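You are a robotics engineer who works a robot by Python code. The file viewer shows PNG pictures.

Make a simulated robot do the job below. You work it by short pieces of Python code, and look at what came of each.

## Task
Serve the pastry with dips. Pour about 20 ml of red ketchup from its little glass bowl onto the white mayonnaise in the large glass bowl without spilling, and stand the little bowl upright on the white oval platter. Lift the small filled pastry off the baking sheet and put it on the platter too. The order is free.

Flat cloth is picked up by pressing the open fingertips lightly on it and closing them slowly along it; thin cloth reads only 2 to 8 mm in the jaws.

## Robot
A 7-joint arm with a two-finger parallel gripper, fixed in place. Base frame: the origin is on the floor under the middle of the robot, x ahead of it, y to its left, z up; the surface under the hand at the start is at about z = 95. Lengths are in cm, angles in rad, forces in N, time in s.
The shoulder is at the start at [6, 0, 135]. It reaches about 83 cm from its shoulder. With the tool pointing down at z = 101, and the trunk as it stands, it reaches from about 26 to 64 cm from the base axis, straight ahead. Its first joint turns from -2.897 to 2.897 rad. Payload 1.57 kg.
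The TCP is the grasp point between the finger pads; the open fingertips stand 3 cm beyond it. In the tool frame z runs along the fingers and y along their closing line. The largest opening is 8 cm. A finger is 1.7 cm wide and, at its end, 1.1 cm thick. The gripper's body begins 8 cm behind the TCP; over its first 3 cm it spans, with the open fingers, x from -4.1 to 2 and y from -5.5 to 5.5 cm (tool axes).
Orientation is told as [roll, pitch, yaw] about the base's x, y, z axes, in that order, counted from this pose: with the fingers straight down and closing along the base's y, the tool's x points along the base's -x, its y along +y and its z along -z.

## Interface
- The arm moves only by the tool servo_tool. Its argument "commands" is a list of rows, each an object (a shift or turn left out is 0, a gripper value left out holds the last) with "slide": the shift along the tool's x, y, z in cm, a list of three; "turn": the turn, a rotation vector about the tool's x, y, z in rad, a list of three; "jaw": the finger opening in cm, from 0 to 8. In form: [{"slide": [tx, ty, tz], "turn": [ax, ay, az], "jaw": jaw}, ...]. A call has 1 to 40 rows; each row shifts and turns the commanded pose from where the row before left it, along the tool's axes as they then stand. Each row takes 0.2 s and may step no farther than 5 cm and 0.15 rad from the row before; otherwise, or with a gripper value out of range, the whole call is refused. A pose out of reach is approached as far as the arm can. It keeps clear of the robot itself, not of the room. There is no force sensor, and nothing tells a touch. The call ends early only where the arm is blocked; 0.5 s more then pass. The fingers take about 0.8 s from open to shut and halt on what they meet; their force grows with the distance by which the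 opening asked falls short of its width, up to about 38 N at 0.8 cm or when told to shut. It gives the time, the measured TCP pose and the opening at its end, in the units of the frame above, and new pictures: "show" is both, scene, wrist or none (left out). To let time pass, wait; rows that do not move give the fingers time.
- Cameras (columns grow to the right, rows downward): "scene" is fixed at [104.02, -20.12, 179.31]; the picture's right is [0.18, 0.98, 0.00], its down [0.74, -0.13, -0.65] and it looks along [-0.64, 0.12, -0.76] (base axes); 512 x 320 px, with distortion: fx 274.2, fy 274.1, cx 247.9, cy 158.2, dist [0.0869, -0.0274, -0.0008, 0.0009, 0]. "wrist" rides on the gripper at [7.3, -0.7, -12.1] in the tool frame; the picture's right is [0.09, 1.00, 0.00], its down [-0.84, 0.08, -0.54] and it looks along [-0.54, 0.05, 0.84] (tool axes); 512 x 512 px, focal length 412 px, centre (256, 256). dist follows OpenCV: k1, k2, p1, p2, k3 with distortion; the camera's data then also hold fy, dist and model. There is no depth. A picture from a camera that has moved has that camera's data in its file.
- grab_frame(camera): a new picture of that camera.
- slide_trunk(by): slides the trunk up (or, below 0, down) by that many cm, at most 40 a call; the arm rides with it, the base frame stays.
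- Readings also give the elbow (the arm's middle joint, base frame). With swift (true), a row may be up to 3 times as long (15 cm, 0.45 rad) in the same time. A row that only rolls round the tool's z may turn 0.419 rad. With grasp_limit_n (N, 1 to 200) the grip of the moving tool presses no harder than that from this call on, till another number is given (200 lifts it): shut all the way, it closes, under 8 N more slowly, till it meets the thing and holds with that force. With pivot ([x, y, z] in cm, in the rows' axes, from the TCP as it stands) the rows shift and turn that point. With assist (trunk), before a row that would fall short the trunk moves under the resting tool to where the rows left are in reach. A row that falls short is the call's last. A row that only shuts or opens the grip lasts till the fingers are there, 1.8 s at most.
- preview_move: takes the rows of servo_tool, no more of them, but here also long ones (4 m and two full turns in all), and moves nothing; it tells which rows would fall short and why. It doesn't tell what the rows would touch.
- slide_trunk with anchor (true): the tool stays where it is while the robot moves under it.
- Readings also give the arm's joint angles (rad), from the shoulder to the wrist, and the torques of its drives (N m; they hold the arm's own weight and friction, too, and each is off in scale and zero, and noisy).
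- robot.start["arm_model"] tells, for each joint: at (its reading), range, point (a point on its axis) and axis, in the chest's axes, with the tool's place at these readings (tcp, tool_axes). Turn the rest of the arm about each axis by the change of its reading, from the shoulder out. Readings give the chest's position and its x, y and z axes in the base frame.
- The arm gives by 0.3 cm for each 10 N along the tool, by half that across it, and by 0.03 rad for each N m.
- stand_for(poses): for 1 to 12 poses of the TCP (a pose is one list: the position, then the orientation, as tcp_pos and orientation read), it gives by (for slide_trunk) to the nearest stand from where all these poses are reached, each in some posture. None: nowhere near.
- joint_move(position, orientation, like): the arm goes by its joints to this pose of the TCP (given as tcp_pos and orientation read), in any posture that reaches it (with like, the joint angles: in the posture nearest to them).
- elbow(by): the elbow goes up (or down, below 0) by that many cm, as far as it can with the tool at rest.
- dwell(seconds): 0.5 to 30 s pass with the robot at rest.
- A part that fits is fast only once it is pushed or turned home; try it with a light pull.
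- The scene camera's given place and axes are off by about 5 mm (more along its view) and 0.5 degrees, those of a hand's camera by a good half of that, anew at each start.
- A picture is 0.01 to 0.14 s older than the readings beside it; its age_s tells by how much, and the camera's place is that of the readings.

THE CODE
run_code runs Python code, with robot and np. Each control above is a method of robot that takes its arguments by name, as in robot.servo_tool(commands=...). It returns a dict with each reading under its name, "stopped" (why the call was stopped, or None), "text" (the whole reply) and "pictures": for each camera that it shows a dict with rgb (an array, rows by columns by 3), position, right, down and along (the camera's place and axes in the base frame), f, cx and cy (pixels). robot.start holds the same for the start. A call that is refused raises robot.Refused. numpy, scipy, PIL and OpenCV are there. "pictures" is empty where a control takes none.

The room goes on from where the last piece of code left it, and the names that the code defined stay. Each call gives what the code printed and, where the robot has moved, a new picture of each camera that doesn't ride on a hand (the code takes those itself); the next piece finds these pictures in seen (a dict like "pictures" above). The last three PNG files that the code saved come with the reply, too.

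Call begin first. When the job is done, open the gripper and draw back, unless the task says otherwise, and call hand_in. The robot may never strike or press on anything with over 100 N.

Request:
begin()

```text
The code runs in /workdir/runs/start0.
time: 0.0
tcp_pos: [49.57, -1.86, 135.04]
orientation: [0.0, 0.001, 0.0]
opening: 7.99
joint angles: [-0.703, 1.84, 1.148, 1.443, -1.808, -2.011, -0.85]
joint torques: [-0.45, 10.25, -6.01, -0.74, -0.06, -0.07, -0.12]
elbow: [29.67, 16.53, 144.15]
trunk travel left (down, up): [-72.5, 26.5]
chest position: [0.04, 0.0, 135.01]
chest axes: [[1.0, 0.0, 0.0], [0.0, 1.0, 0.0], [0.0, 0.0, 1.0]]
at 0 s; pictures: scene
```

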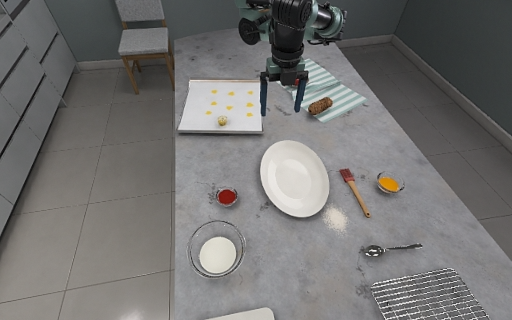

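```python
import numpy as np, cv2
from PIL import Image
print({k:v for k,v in robot.start.items() if k!='pictures'})
s=robot.grab_frame(camera='scene'); w=robot.grab_frame(camera='wrist')
print(s['text']); print({k:v for k,v in w['pictures']['wrist'].items() if k!='rgb'})
print({k:v for k,v in s['pictures']['scene'].items() if k!='rgb'})
Image.fromarray(s['pictures']['scene']['rgb']).resize((1536,960),Image.LANCZOS).save('s.png')
Image.fromarray(w['pictures']['wrist']['rgb']).resize((1024,1024),Image.LANCZOS).save('w.png')
```

```text
{'stopped': None, 'text': 'time: 0.0\ntcp_pos: [49.57, -1.86, 135.04]\norientation: [0.0, 0.001, 0.0]\nopening: 7.99\njoint angles: [-0.703, 1.84, 1.148, 1.443, -1.808, -2.011, -0.85]\njoint torques: [-0.45, 10.25, -6.01, -0.74, -0.06, -0.07, -0.12]\nelbow: [29.67, 16.53, 144.15]\ntrunk travel left (down, up): [-72.5, 26.5]\nchest position: [0.04, 0.0, 135.01]\nchest axes: [[1.0, 0.0, 0.0], [0.0, 1.0, 0.0], [0.0, 0.0, 1.0]]', 'time': 0.0, 'tcp_pos': [49.57, -1.86, 135.04], 'orientation': [0.0, 0.001, 0.0], 'opening': 7.99, 'joint angles': [-0.703, 1.84, 1.148, 1.443, -1.808, -2.011, -0.85], 'joint torques': [-0.45, 10.25, -6.01, -0.74, -0.06, -0.07, -0.12], 'elbow': [29.67, 16.53, 144.15], 'trunk travel left (down, up)': [-72.5, 26.5], 'chest position': [0.04, 0.0, 135.01], 'chest axes': [[1.0, 0.0, 0.0], [0.0, 1.0, 0.0], [0.0, 0.0, 1.0]], 'arm_model': {'at': [-0.70407, 1.8394, 1.14878, 1.44286, -1.80816, -2.0101, -0.85015], 'range': [[-2.86234, 2.86234], [-1.15192, 2.16421], [-2.56563, 2.56563], [0.03491, 2.56563], [-2.86234, 2.86234], [-2.00713, 2.00713], [-3.00197, 3.00197]], 'point': [[6.0, 0.0, 9.0], [6.0, 0.0, 0.0], [12.61, 5.62, 2.39], [29.58, 16.41, 9.16], [37.32, 12.05, 13.89], [49.51, -1.82, 22.57], [49.51, -1.82, 15.57]], 'axis':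 [[0.0, 0.0, -1.0], [0.6473, -0.7622, 0.0], [0.7349, 0.6241, 0.2654], [0.4497, -0.1555, -0.8795], [0.5973, -0.6798, 0.4256], [-0.7512, -0.6601, -0.0001], [0.0003, -0.0002, -1.0]], 'slides': [False, False, False, False, False, False, False], 'tcp': [49.51, -1.82, 0.07], 'tool_axes': [[-1.0, -0.0002, -0.0003], [-0.0002, 1.0, -0.0002], [0.0003, -0.0002, -1.0]]}}
taken
{'position': array([ 42.19,  -2.54, 147.26]), 'right': array([-0.0913,  0.9958, -0.0012]), 'down': array([0.8368, 0.0774, 0.5419]), 'along': array([ 0.5397,  0.0485, -0.8404]), 'f': 412.0, 'cx': 256.0, 'cy': 256.0, 'age_s': 0.094}
{'position': array([104.02, -20.12, 179.31]), 'right': array([0.1777, 0.9841, 0.    ]), 'down': array([ 0.744 , -0.1343, -0.6545]), 'along': array([-0.6441,  0.1163, -0.7561]), 'f': 274.2, 'cx': 247.9, 'cy': 158.2, 'fy': 274.1, 'dist': array([ 0.0869, -0.0274, -0.0008,  0.0009,  0.    ]), 'model': 'radial', 'age_s': 0.105}
at 0 s; pictures: s.png, w.png
```

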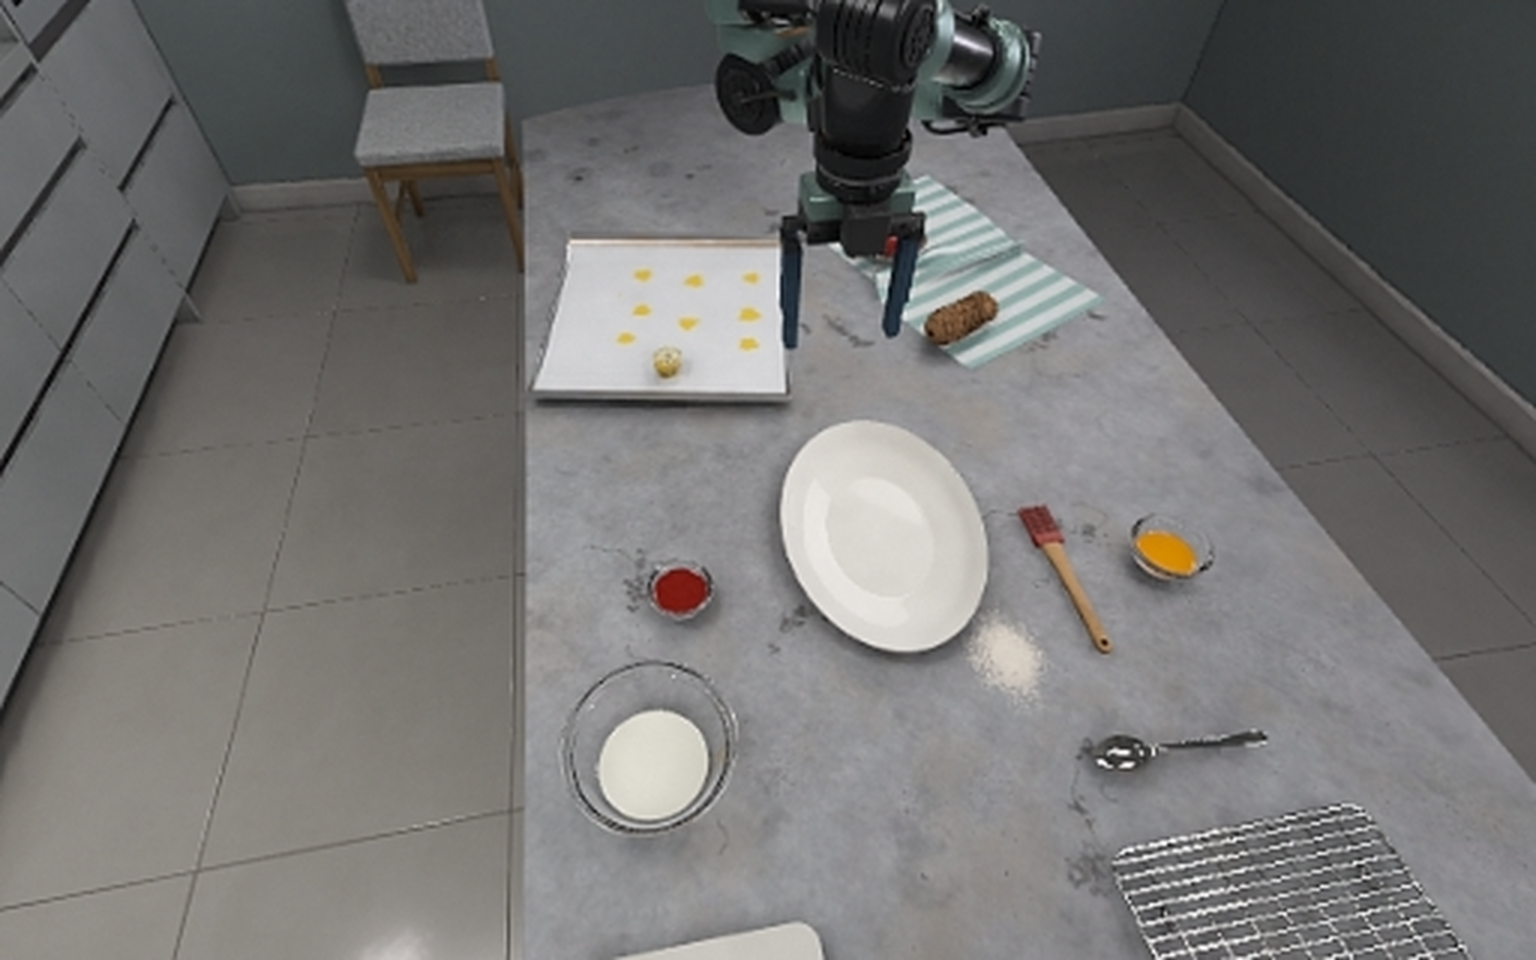

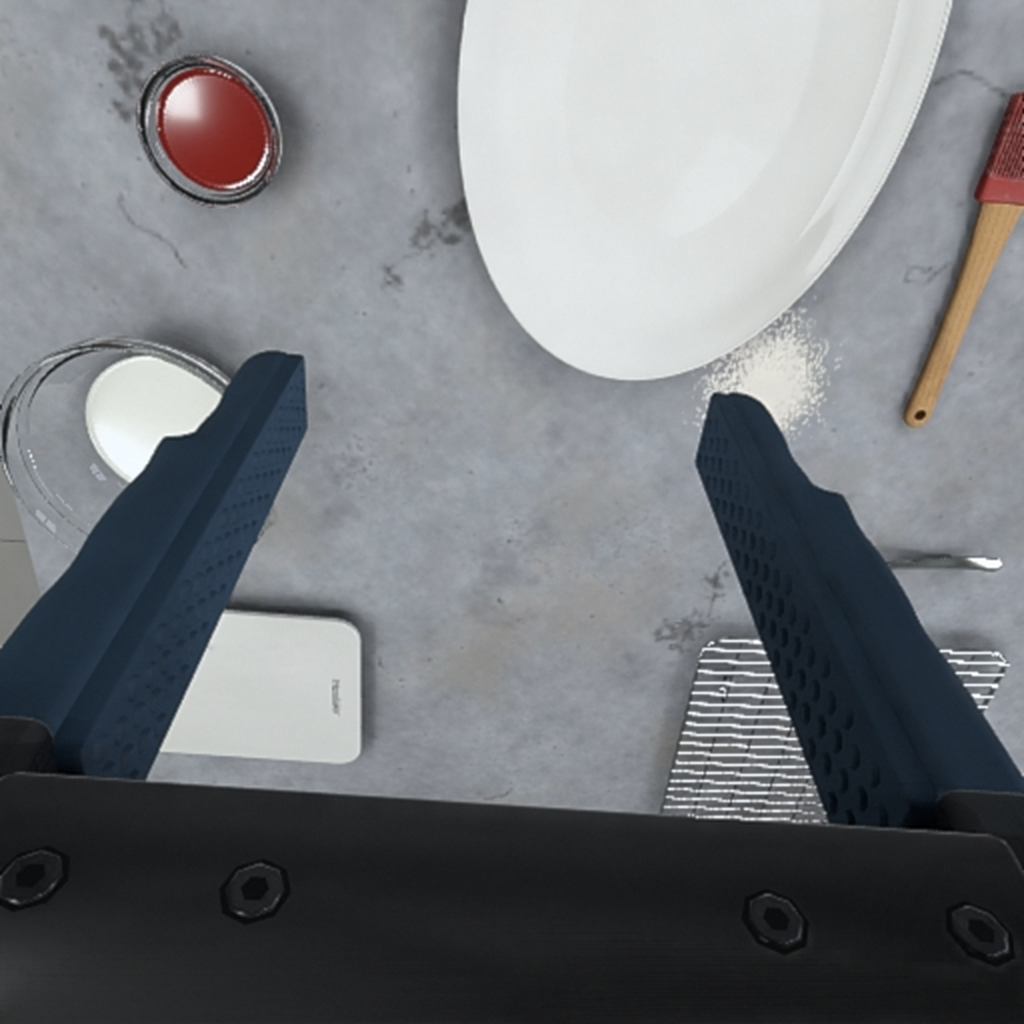

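```python
from scipy.spatial.transform import Rotation as Rot
R0=np.array([[-1,0,0],[0,1,0],[0,0,-1.]])
def ori2R(o): return Rot.from_euler('xyz',o).as_matrix()@R0
def R2ori(R): return Rot.from_matrix(R@R0.T).as_euler('xyz')
def ray(c,u,v):
    if 'dist' in c:
        K=np.array([[c['f'],0,c['cx']],[0,c.get('fy',c['f']),c['cy']],[0,0,1]])
        x,y=cv2.undistortPoints(np.array([[[u,v]]],float),K,np.array(c['dist'])).ravel()
    else: x,y=(u-c['cx'])/c['f'],(v-c['cy'])/c['f']
    d=x*np.array(c['right'])+y*np.array(c['down'])+np.array(c['along'])
    return np.array(c['position']),d/np.linalg.norm(d)
def onz(c,u,v,z):
    p,d=ray(c,u,v); return p+d*(z-p[2])/d[2]
def proj(c,P):
    P=np.atleast_2d(P)-np.array(c['position'])
    x=P@c['right'];y=P@c['down'];z=P@c['along']
    x=x/z;y=y/z
    if 'dist' in c:
        k1,k2,p1,p2,k3=c['dist'];r=x*x+y*y;g=1+k1*r+k2*r*r+k3*r**3
        x,y=x*g+2*p1*x*y+p2*(r+2*x*x),y*g+p1*(r+2*y*y)+2*p2*x*y
    return np.c_[x*c['f']+c['cx'],y*c.get('fy',c['f'])+c['cy']]
def tri(obs):
    A=np.zeros((3,3));b=np.zeros(3)
    for c,u,v in obs:
        p,d=ray(c,u,v);M=np.eye(3)-np.outer(d,d);A+=M;b+=M@p
    X=np.linalg.solve(A,b)
    return X,[np.round(proj(c,X)[0]-[u,v],1) for c,u,v in obs]
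np.set_printoptions(precision=2,suppress=True)
S0=s['pictures']['scene'];W0=w['pictures']['wrist']
for n,(u,v),z in [('ket',(681,591),98),('mayo',(653,765),97),('mayorim',(651,747),103),('platter',(885,535),96),('pastry',(667,362),97.5),('sheet1',(535,395),97),('sheet2',(790,395),97),('edge',(525,600),95),('edge',(525,130),95),('scale',(820,930),97)]:
    print(n,onz(S0,u/3,v/3,z))
print(tri([(S0,681/3,591/3),(W0,214/2,128/2)]))
print(tri([(S0,1104/3,644/3),(W0,920/2,414/2)]))
print(tri([(S0,793/3,620/3),(W0,440/2,228/2)]))
```

```text
ket [ 51.08 -17.97  98.  ]
mayo [ 70.31 -23.31  97.  ]
mayorim [ 71.03 -23.09 103.  ]
platter [46.08  8.37 96.  ]
pastry [ 10.49 -14.83  97.5 ]
sheet1 [ 13.71 -34.26  97.  ]
sheet2 [20.14  1.81 97.  ]
edge [ 47.01 -36.28  95.  ]
edge [-68.41 -34.9   95.  ]
scale [ 87.34 -10.3   97.  ]
(array([ 50.6 , -18.17,  97.45]), [array([-0.6, -0.2]), array([2.2, 1. ])])
(array([64.75, 27.98, 95.6 ]), [array([-0.4,  0.2]), array([1. , 0.2])])
(array([55.42, -5.67, 95.07]), [array([-0.5, -0. ]), array([1.5, 0.6])])
at 0 s; pictures: none, as the robot has not moved
```

```python
state={'r':robot.start}
def pose():
    r=state['r']; return np.array(r['tcp_pos']),ori2R(r['orientation'])
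def rows_between(p0,Ra,p1,Rb,ds=2.0,da=0.08,n=None,ease=True):
    rv=Rot.from_matrix(Ra.T@Rb).as_rotvec()
    if n is None: n=max(1,int(np.ceil(max(np.linalg.norm(p1-p0)/ds,np.linalg.norm(rv)/da))))
    if ease and n>=3:
        n=int(np.ceil(n*1.4)); t=np.linspace(0,1,n+1); t=0.5-0.5*np.cos(np.pi*t)
    else: t=np.linspace(0,1,n+1)
    rows=[]
    for a,b in zip(t[:-1],t[1:]):
        R=Ra@Rot.from_rotvec(rv*a).as_matrix()
        rows.append({'slide':(R.T@((p1-p0)*(b-a))).tolist(),'turn':(rv*(b-a)).tolist()})
    return rows
def brief(r):
    print('t',r['time'],'tcp',r['tcp_pos'],'ori',r['orientation'],'open',r['opening'],'stop',r['stopped']); print('   q',r['joint angles'],'elbow',r['elbow'],'chest',r['chest position'][2])
def run(rows,verbose=True,**kw):
    for i in range(0,len(rows),40):
        r=robot.servo_tool(commands=rows[i:i+40],**kw); state['r']=r
        if r['stopped']: print('STOPPED',r['text']); break
    if verbose: brief(r)
    return r
def goto(p,R=None,ds=2.5,da=0.08,**kw):
    p0,Ra=pose()
    if R is None: R=Ra
    return run(rows_between(p0,Ra,np.array(p,float),R,ds,da),**kw)
def prev(p,R=None,n=10):
    p0,Ra=pose()
    if R is None: R=Ra
    r=robot.preview_move(commands=rows_between(p0,Ra,np.array(p,float),R,n=n,ease=False)); print(r['text']); return r
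def grab(cam='wrist'):
    return robot.grab_frame(camera=cam)['pictures'][cam]
def save(c,name,box=None,k=2):
    im=Image.fromarray(c['rgb'] if isinstance(c,dict) else c)
    if box: im=im.crop(box)
    im.resize((im.width*k,im.height*k),Image.BICUBIC).save(name)
prev([52,-18,113],R0)
goto([52,-18,113],R0)
W1=grab(); save(W1,'w1.png')
print(robot.stand_for(poses=[[10.5,-14.8,99,0,0,0]]))
```

```text
every row is in reach
t 3.6 tcp [51.89, -17.79, 112.95] ori [0.0, 0.001, 0.0] open 7.99 stop None
   q [-0.342, 1.587, 1.578, 1.426, -1.588, -1.566, -1.084] elbow [35.48, 7.23, 135.45] chest 135.05
{'stopped': None, 'text': 'by: 10.0', 'by': 10.0, 'pictures': {}}
at 4 s; pictures: scene, w1.png
```

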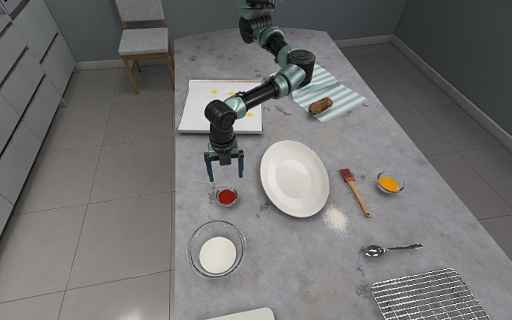

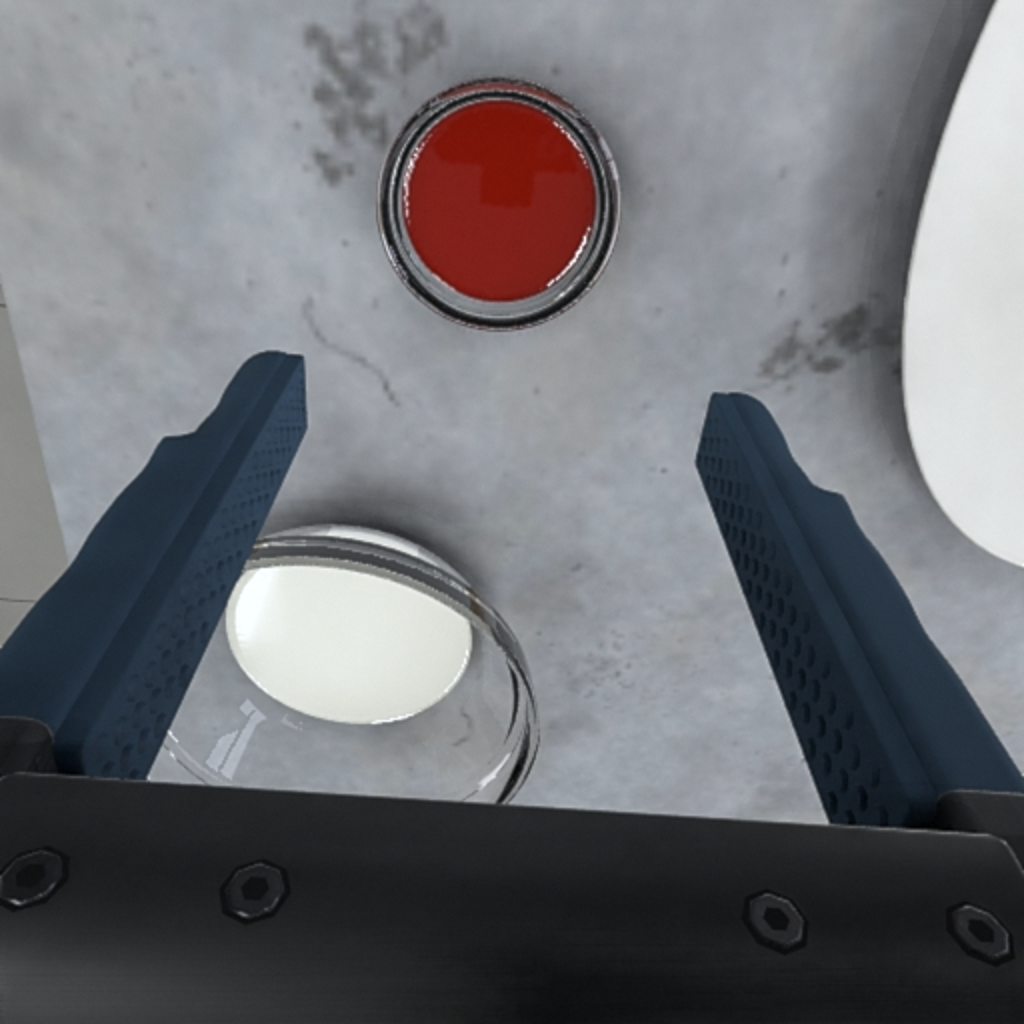

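```python
def mk(yaw=0,pitch=0,roll=0): return ori2R([roll,pitch,yaw])
views={}
def view(name):
    c=grab(); c['pose']=pose(); views[name]=c; return c
W1['pose']=pose(); views['k1']=W1
goto([52,-18,106],R0); save(view('k2'),'a.png')
goto([52,-18,116],R0)
prev([69,-22,116],mk(0,-0.1))
goto([69,-22,116],mk(0,-0.1)); save(view('m1'),'b.png')
goto([47,6,122],R0); save(view('p1'),'c.png')
```

```text
t 5.0 tcp [51.98, -18.41, 106.21] ori [0.0, 0.001, 0.0] open 7.99 stop None
   q [-0.319, 1.497, 1.67, 1.391, -1.517, -1.461, -1.079] elbow [35.17, 6.75, 131.92] chest 134.56
t 6.6 tcp [52.21, -17.51, 115.89] ori [0.0, 0.001, 0.0] open 7.99 stop None
   q [-0.349, 1.66, 1.541, 1.419, -1.655, -1.614, -1.075] elbow [35.13, 7.43, 136.78] chest 134.04
would fall short: row 8, 9, 10 (row 8: the arm is stretched; short by 1.5 cm and 0.0 rad; no clear posture reaches the last pose from here; it does with the tool turned by [0.0, -0.524, 0.0] rad about the base axes; with assist the robot looks for a place from which the rows are in reach)
t 8.6 tcp [64.07, -20.93, 115.87] ori [0.001, -0.074, 0.0] open 7.99 stop None
   q [0.241, 1.635, 1.506, 0.225, -1.489, -1.581, -0.466] elbow [34.46, -9.87, 136.29] chest 134.09
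t 12.7 tcp [46.86, 5.94, 122.11] ori [-0.004, -0.002, -0.001] open 7.99 stop None
   q [-1.045, 1.717, 1.368, 1.777, -1.758, -1.733, -0.759] elbow [23.62, 24.1, 139.03] chest 134.14
at 13 s; pictures: scene, a.png, b.png, c.png
```

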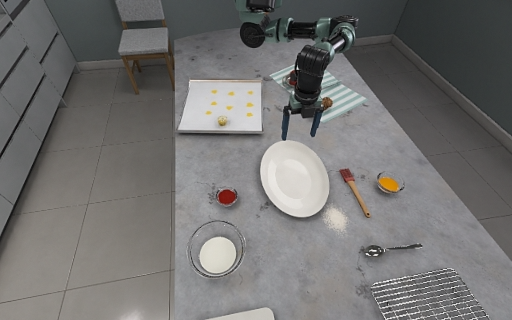

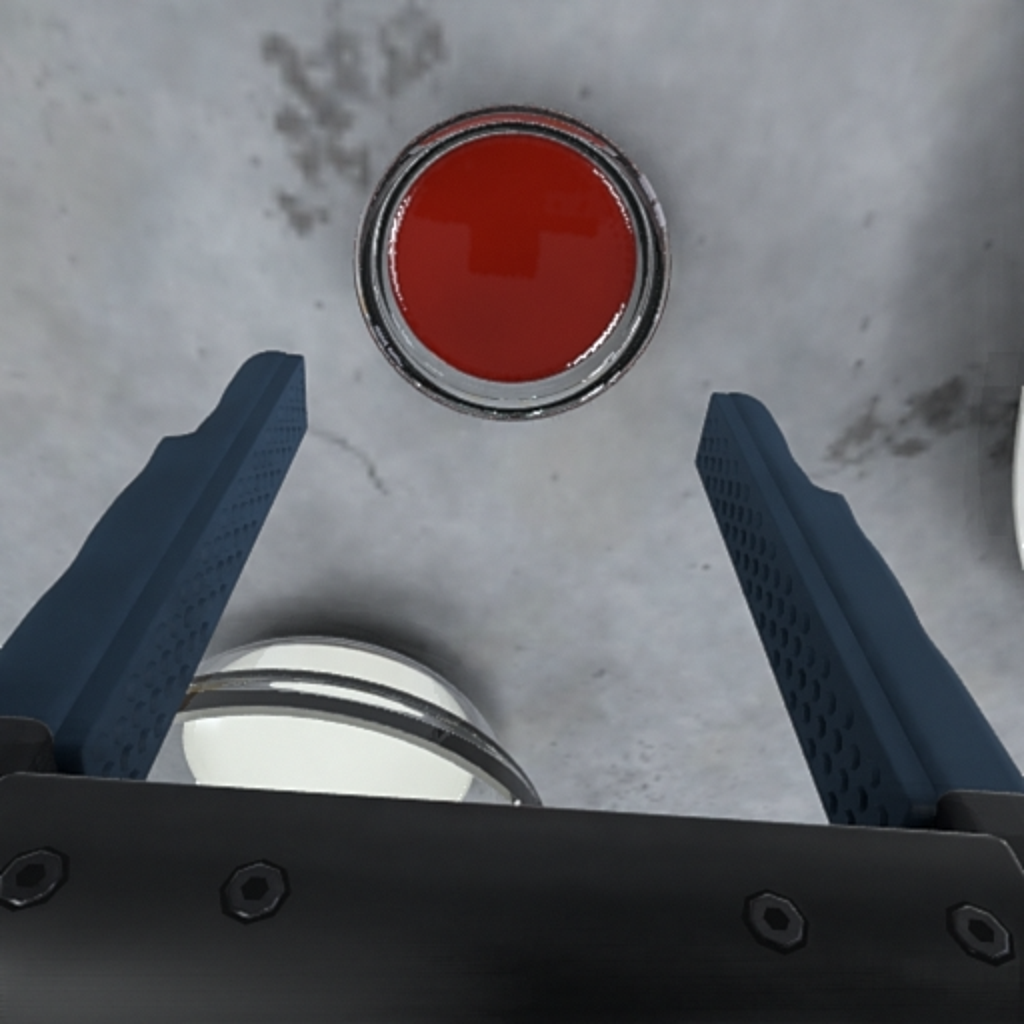

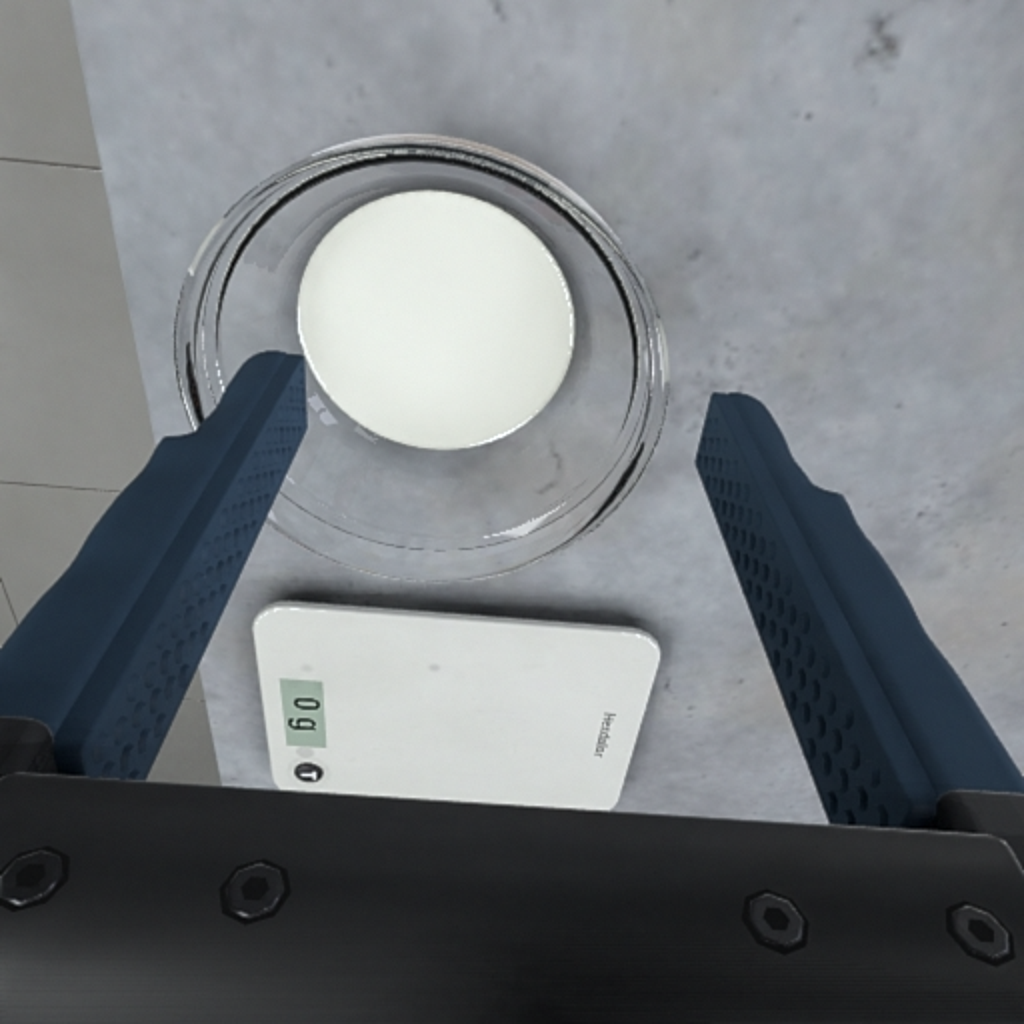

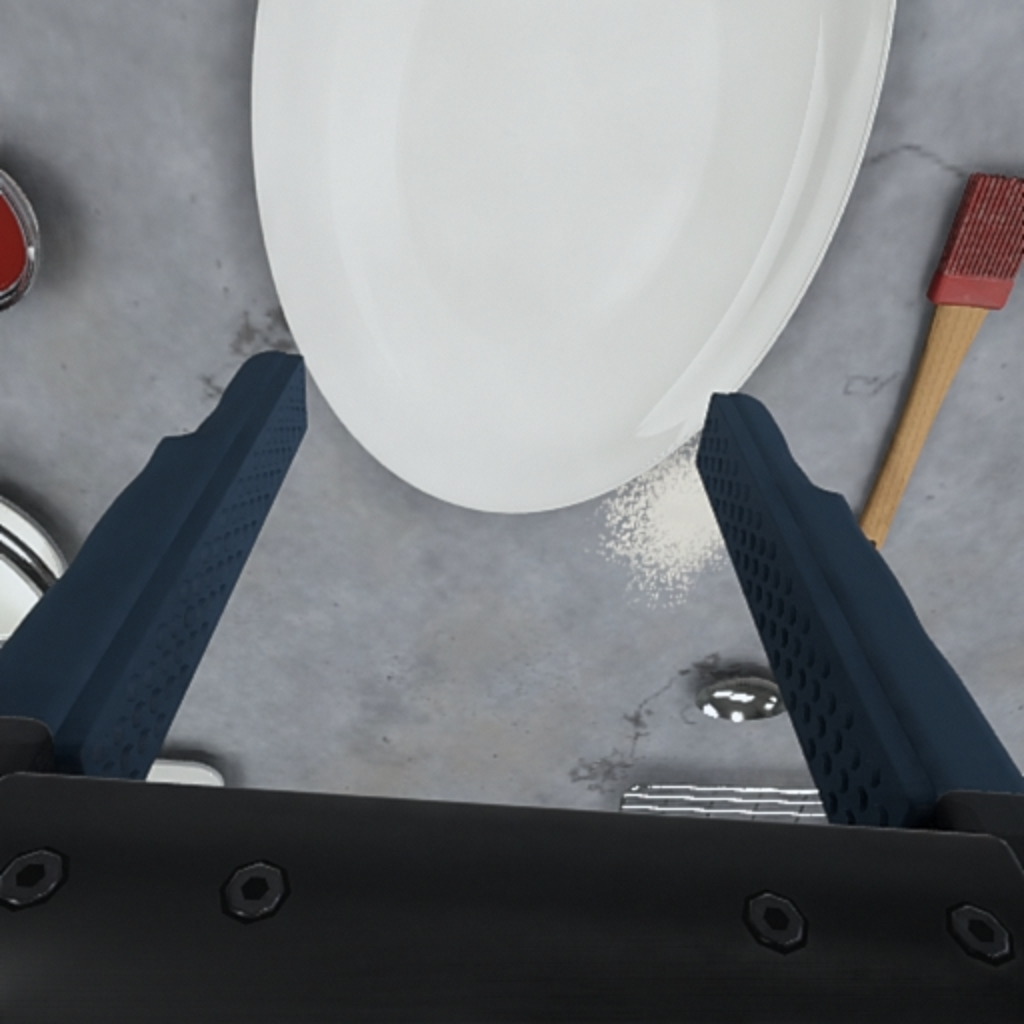

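```python
state['cmd']=None
def cmdpose():
    p,R=pose()
    if state['cmd'] is not None:
        pc,Rc=state['cmd']
        if np.linalg.norm(pc-p)<0.8 and np.linalg.norm(Rot.from_matrix(R.T@Rc).as_rotvec())<0.04: return pc,Rc
        print('cmd reset',pc-p)
    return p,R
def prev(p,R=None,n=10,quiet=False):
    p0,Ra=cmdpose()
    if R is None: R=Ra
    r=robot.preview_move(commands=rows_between(p0,Ra,np.array(p,float),R,n=n,ease=False))
    ok='every row is in reach' in r['text']
    if not(quiet and ok): print(r['text'])
    return ok
def goto(p,R=None,ds=2.5,da=0.08,**kw):
    p0,Ra=cmdpose()
    if R is None: R=Ra
    if not prev(p,R,quiet=True): raise Exception('not reachable')
    r=run(rows_between(p0,Ra,np.array(p,float),R,ds,da),**kw)
    state['cmd']=(np.array(p,float),R); return r
goto([44,6,130],R0); save(view('p2'),'c.png')
goto([46,-18,116],R0)
prev([43,-18,110],mk(0,-0.87))
prev([43,-18,102],mk(0,-0.87))
print(robot.stand_for(poses=[[43,-18,102,0,-0.87,0]]))
```

```text
t 14.4 tcp [44.19, 6.24, 129.89] ori [-0.002, -0.002, -0.001] open 7.99 stop None
   q [-1.112, 1.874, 1.264, 1.784, -1.943, -1.789, -0.761] elbow [21.31, 24.13, 145.0] chest 135.03
t 18.0 tcp [46.18, -17.79, 115.79] ori [0.004, 0.002, 0.0] open 7.99 stop None
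   q [-0.431, 1.737, 1.607, 1.7, -1.731, -1.517, -1.26] elbow [34.42, 9.54, 139.72] chest 134.9
every row is in reach
every row is in reach
{'stopped': None, 'text': 'by: 0.0', 'by': 0.0, 'pictures': {}}
at 18 s; pictures: scene, c.png
```

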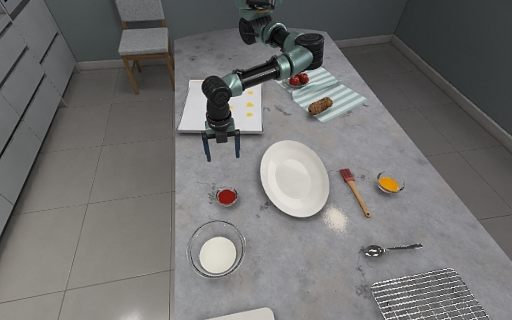

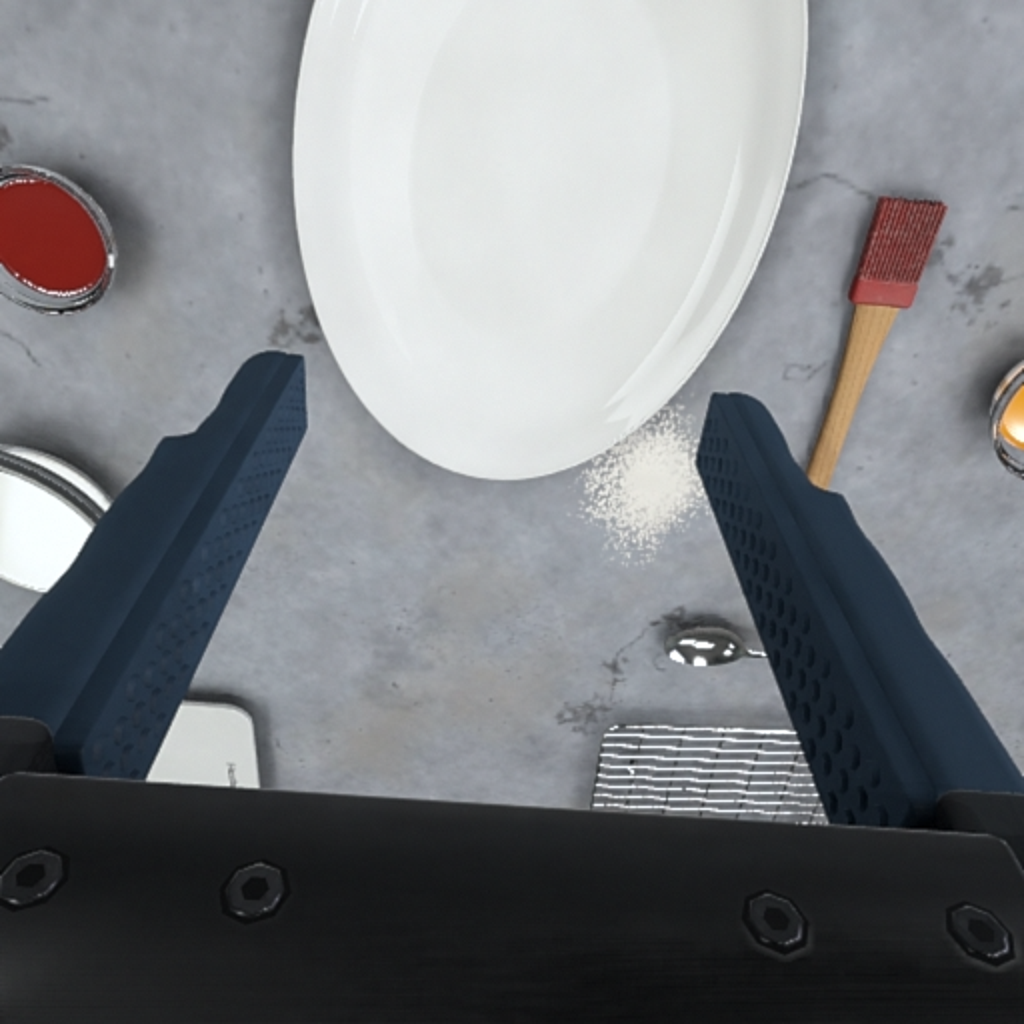

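```python
goto([43,-18,110],mk(0,-0.87)); save(view('k3'),'a.png')
print(views['k3']['position'])
save(grab('scene'),'s.png',(128,20,384,260),4)
```

```text
t 21.5 tcp [43.09, -17.87, 109.87] ori [0.006, -0.867, -0.001] open 7.99 stop None
   q [-0.333, 1.728, 2.056, 2.346, -0.583, -1.592, -2.201] elbow [35.15, 7.09, 138.2] chest 134.89
[ 29.24 -18.72 112.27]
at 21 s; pictures: scene, a.png, s.png
```

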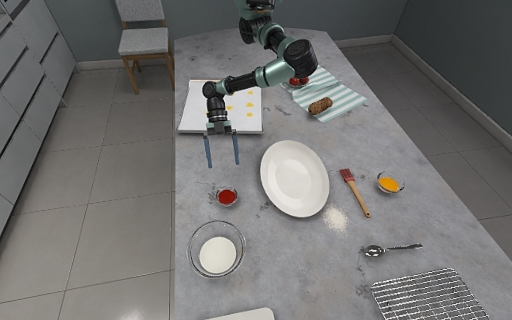

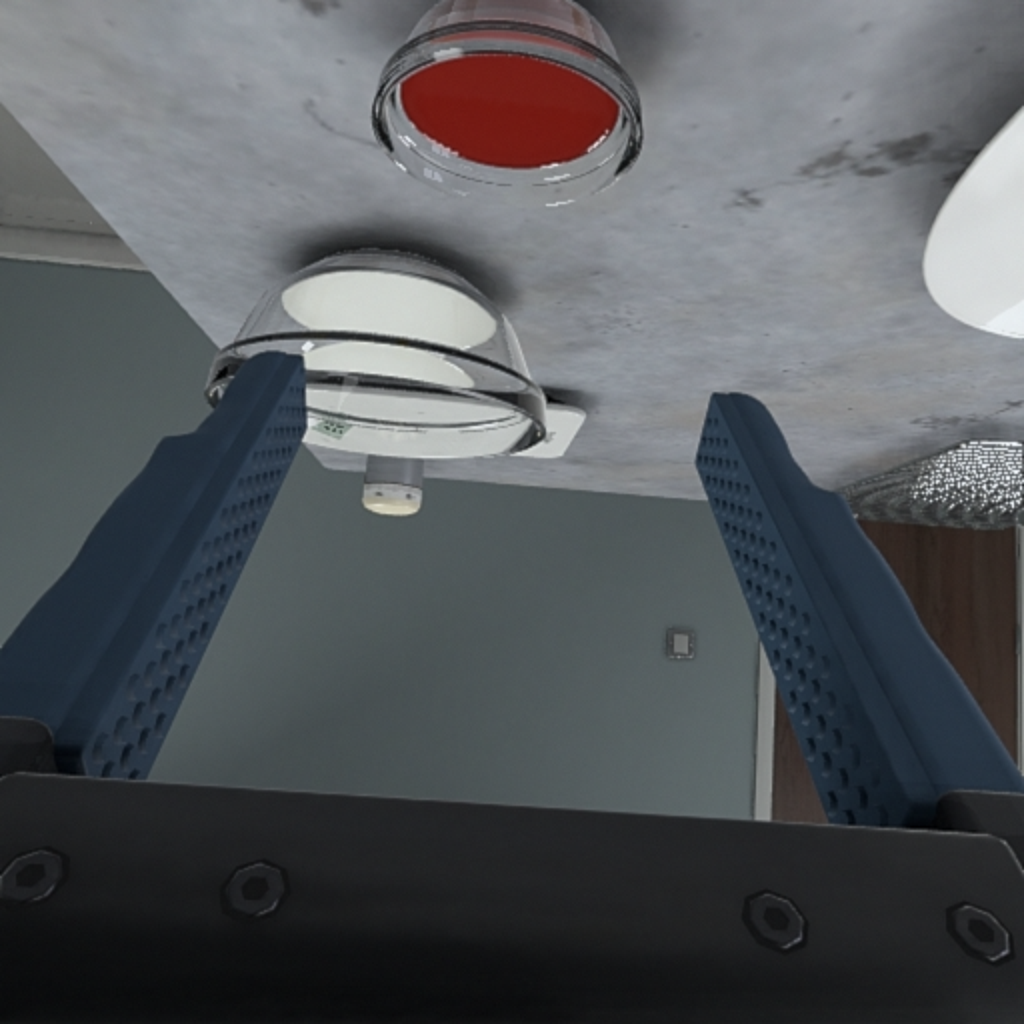

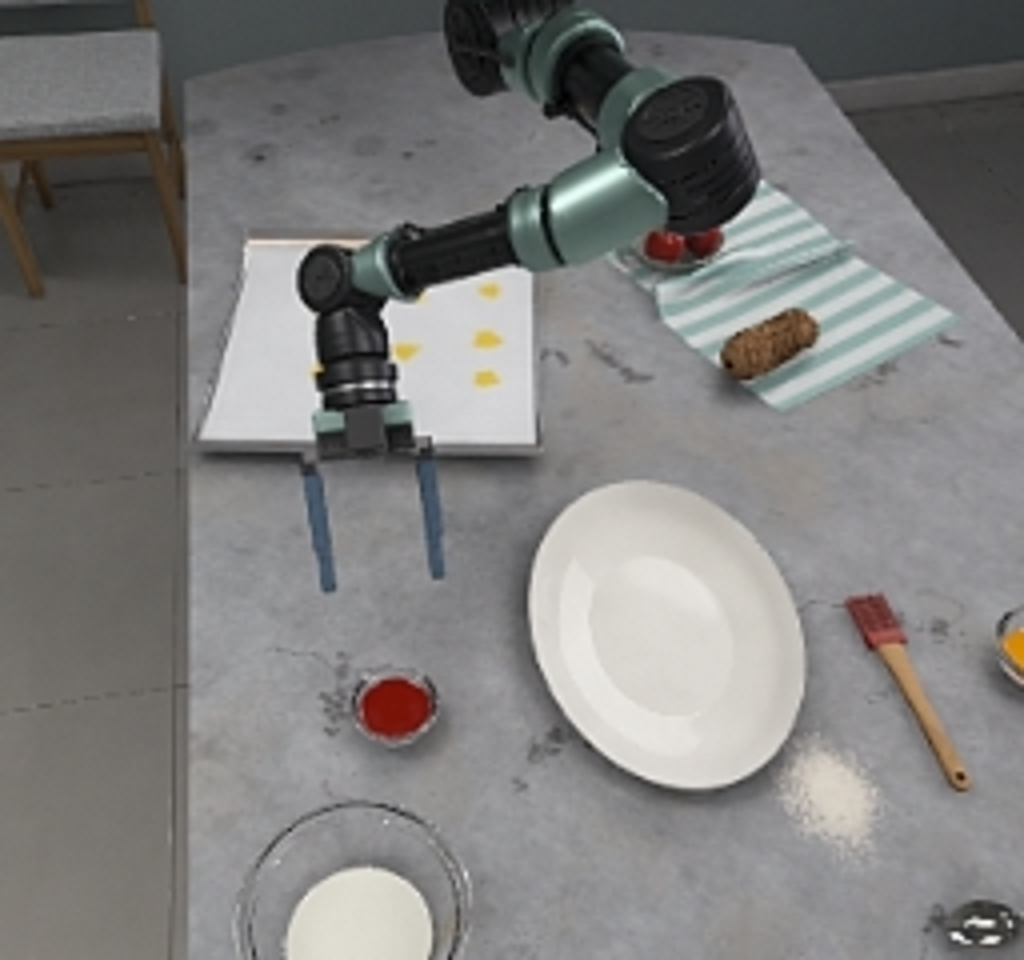

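```python
goto([43,-18,105],mk(0,-0.8),ds=1.5); save(view('k4'),'a.png')
goto([42.5,-18,101.5],mk(0,-0.87),ds=1.0); c=view('k5'); print(c['position'])
Image.fromarray(c['rgb']).rotate(180).resize((1024,1024),Image.BICUBIC).save('b.png')
Image.fromarray(c['rgb']).crop((160,100,360,260)).rotate(180).resize((1200,960),Image.BICUBIC).save('c.png')
```

```text
t 23.0 tcp [42.99, -17.92, 104.91] ori [0.011, -0.803, -0.006] open 7.99 stop None
   q [-0.307, 1.642, 2.154, 2.258, -0.527, -1.524, -2.215] elbow [35.5, 7.03, 135.37] chest 135.01
t 24.6 tcp [42.52, -17.89, 101.35] ori [0.005, -0.868, 0.001] open 7.99 stop None
   q [-0.25, 1.536, 2.276, 2.19, -0.361, -1.573, -2.297] elbow [35.65, 5.26, 132.24] chest 135.25
[ 28.51 -18.69 103.66]
at 25 s; pictures: scene, a.png, b.png, c.png
```

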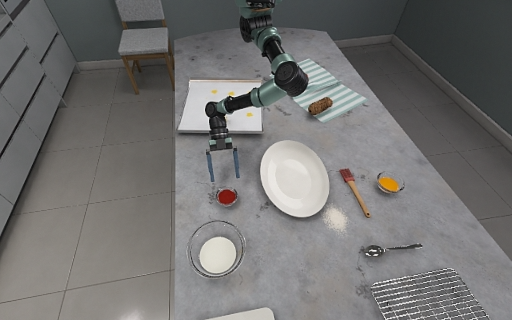

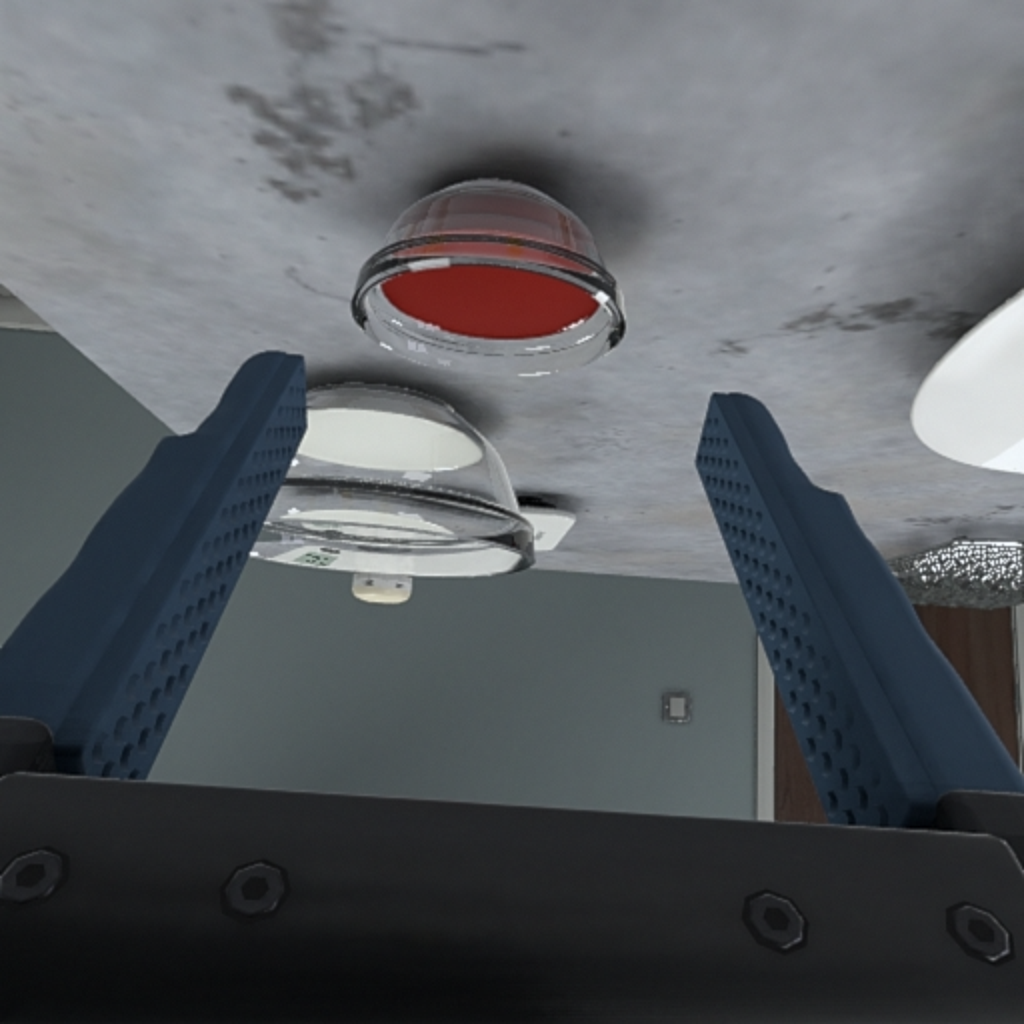

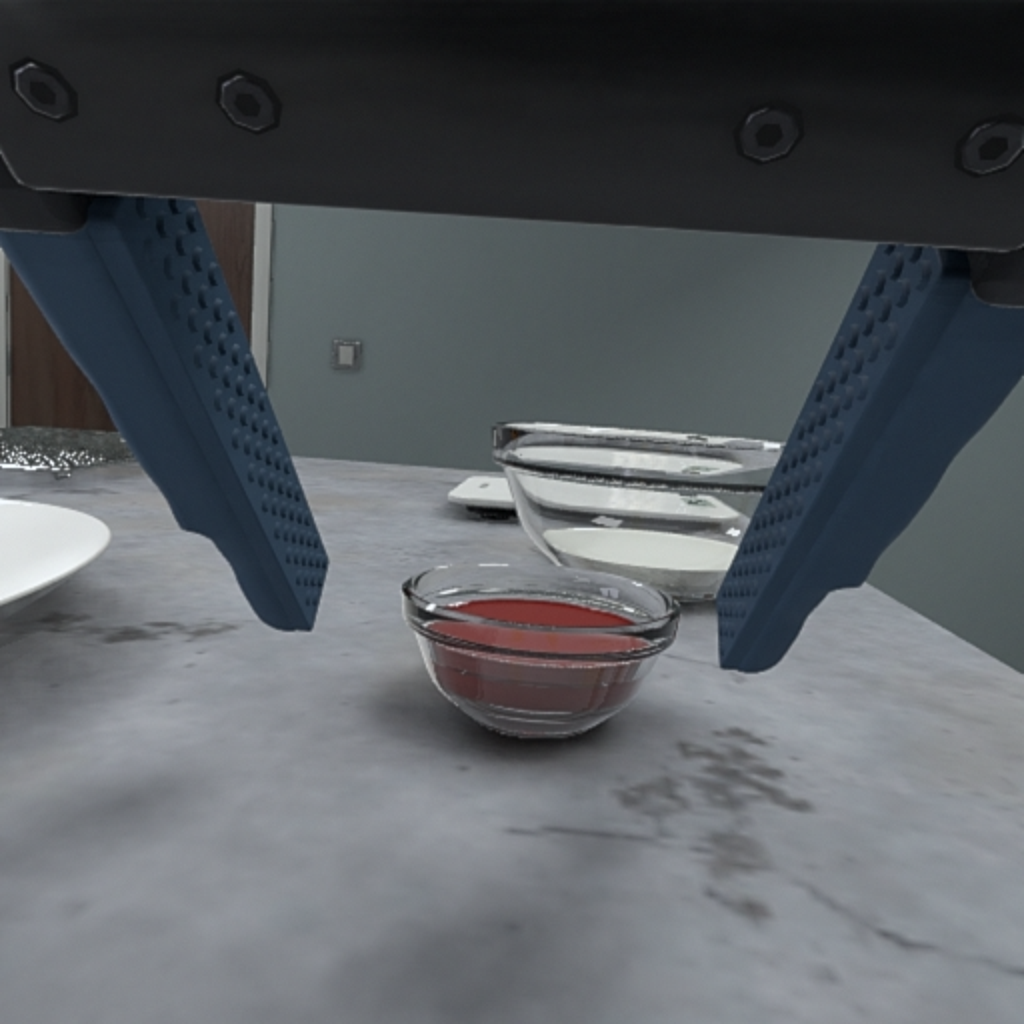

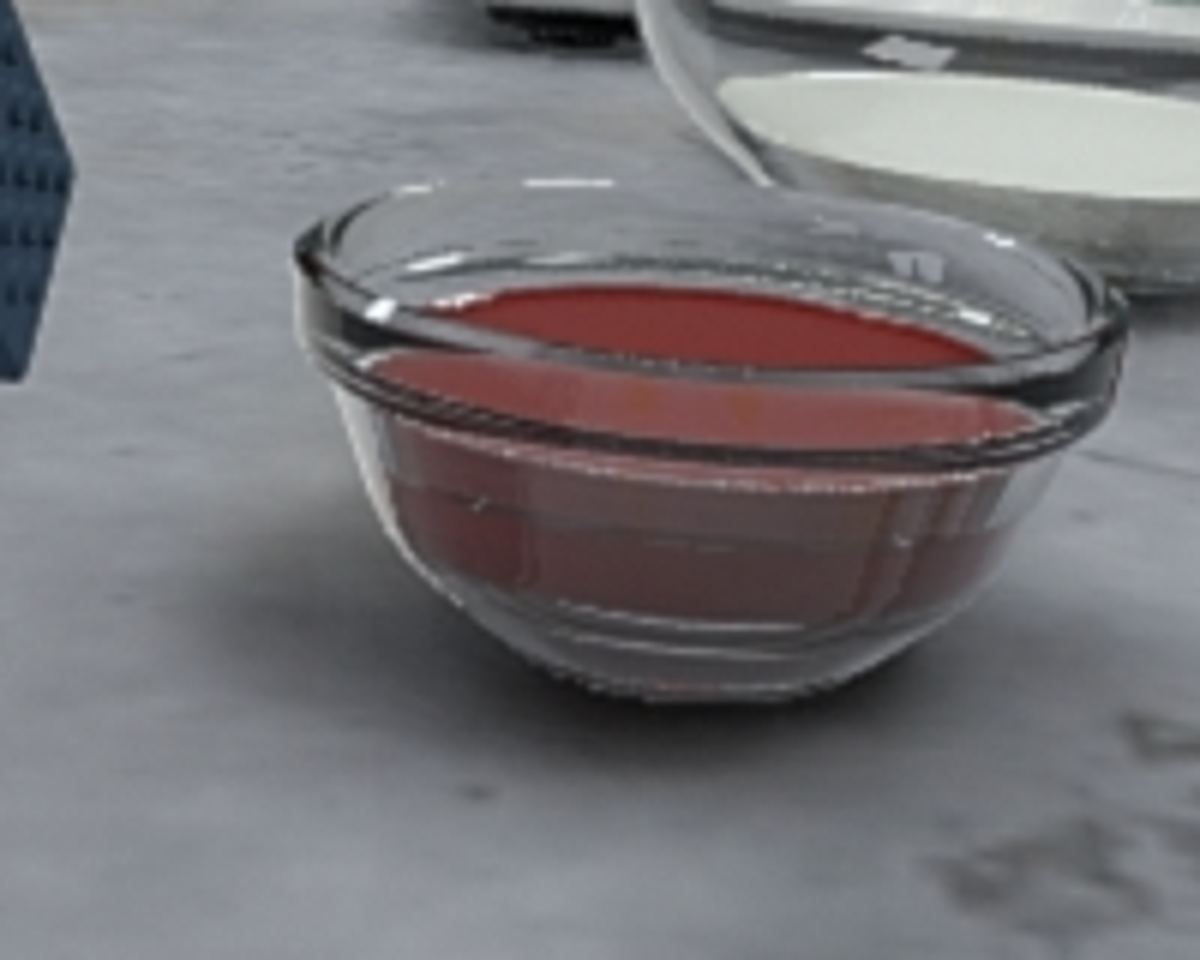

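```python
goto([42.5,-18,111],mk(0,-0.87))
goto([48,-18,113],mk(0,-0.3)); view('k6')
goto([50.6,-18,112],mk(-0.8,0),da=0.12); view('k7')
goto([50.6,-18,110],mk(-np.pi/2,0),da=0.12); save(view('k8'),'a.png')
goto([50.6,-18,112],mk(-2.4,0),da=0.12); view('k9')
goto([50.6,-18,112],mk(-np.pi,0),da=0.12); save(view('k10'),'b.png')
goto([50.6,-18,106],mk(-np.pi,0)); save(view('k11'),'c.png')
```

```text
t 26.1 tcp [42.46, -18.03, 110.92] ori [0.003, -0.866, 0.001] open 7.99 stop None
   q [-0.337, 1.731, 2.032, 2.365, -0.602, -1.613, -2.199] elbow [35.25, 7.3, 138.82] chest 135.21
t 28.8 tcp [48.17, -17.94, 112.94] ori [0.001, -0.3, 0.0] open 7.99 stop None
   q [-0.464, 1.766, 1.735, 1.902, -1.398, -1.318, -1.48] elbow [33.71, 10.56, 140.49] chest 135.08
t 31.4 tcp [50.67, -17.77, 111.92] ori [0.003, 0.001, -0.795] open 7.99 stop None
   q [-0.361, 1.665, 1.7, 1.497, -1.674, -1.45, -0.33] elbow [34.81, 7.72, 137.82] chest 135.35
t 33.6 tcp [50.62, -17.88, 109.76] ori [-0.002, -0.001, -1.571] open 7.99 stop None
   q [-0.358, 1.632, 1.71, 1.491, -1.644, -1.438, 0.447] elbow [35.03, 7.76, 135.99] chest 134.68
t 35.9 tcp [50.57, -17.91, 111.89] ori [-0.001, 0.0, -2.397] open 7.99 stop None
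   q [-0.361, 1.653, 1.667, 1.492, -1.662, -1.484, 1.274] elbow [35.18, 7.56, 136.59] chest 134.5
t 38.0 tcp [50.77, -17.93, 111.75] ori [-0.003, 0.001, -3.136] open 7.99 stop None
   q [-0.363, 1.646, 1.639, 1.494, -1.649, -1.511, 2.011] elbow [34.89, 7.51, 135.92] chest 133.94
t 39.3 tcp [50.57, -17.8, 105.79] ori [-0.003, 0.001, -3.136] open 7.99 stop None
   q [-0.353, 1.531, 1.721, 1.475, -1.543, -1.421, 2.009] elbow [35.28, 7.4, 133.1] chest 134.64
at 39 s; pictures: scene, a.png, b.png, c.png
```

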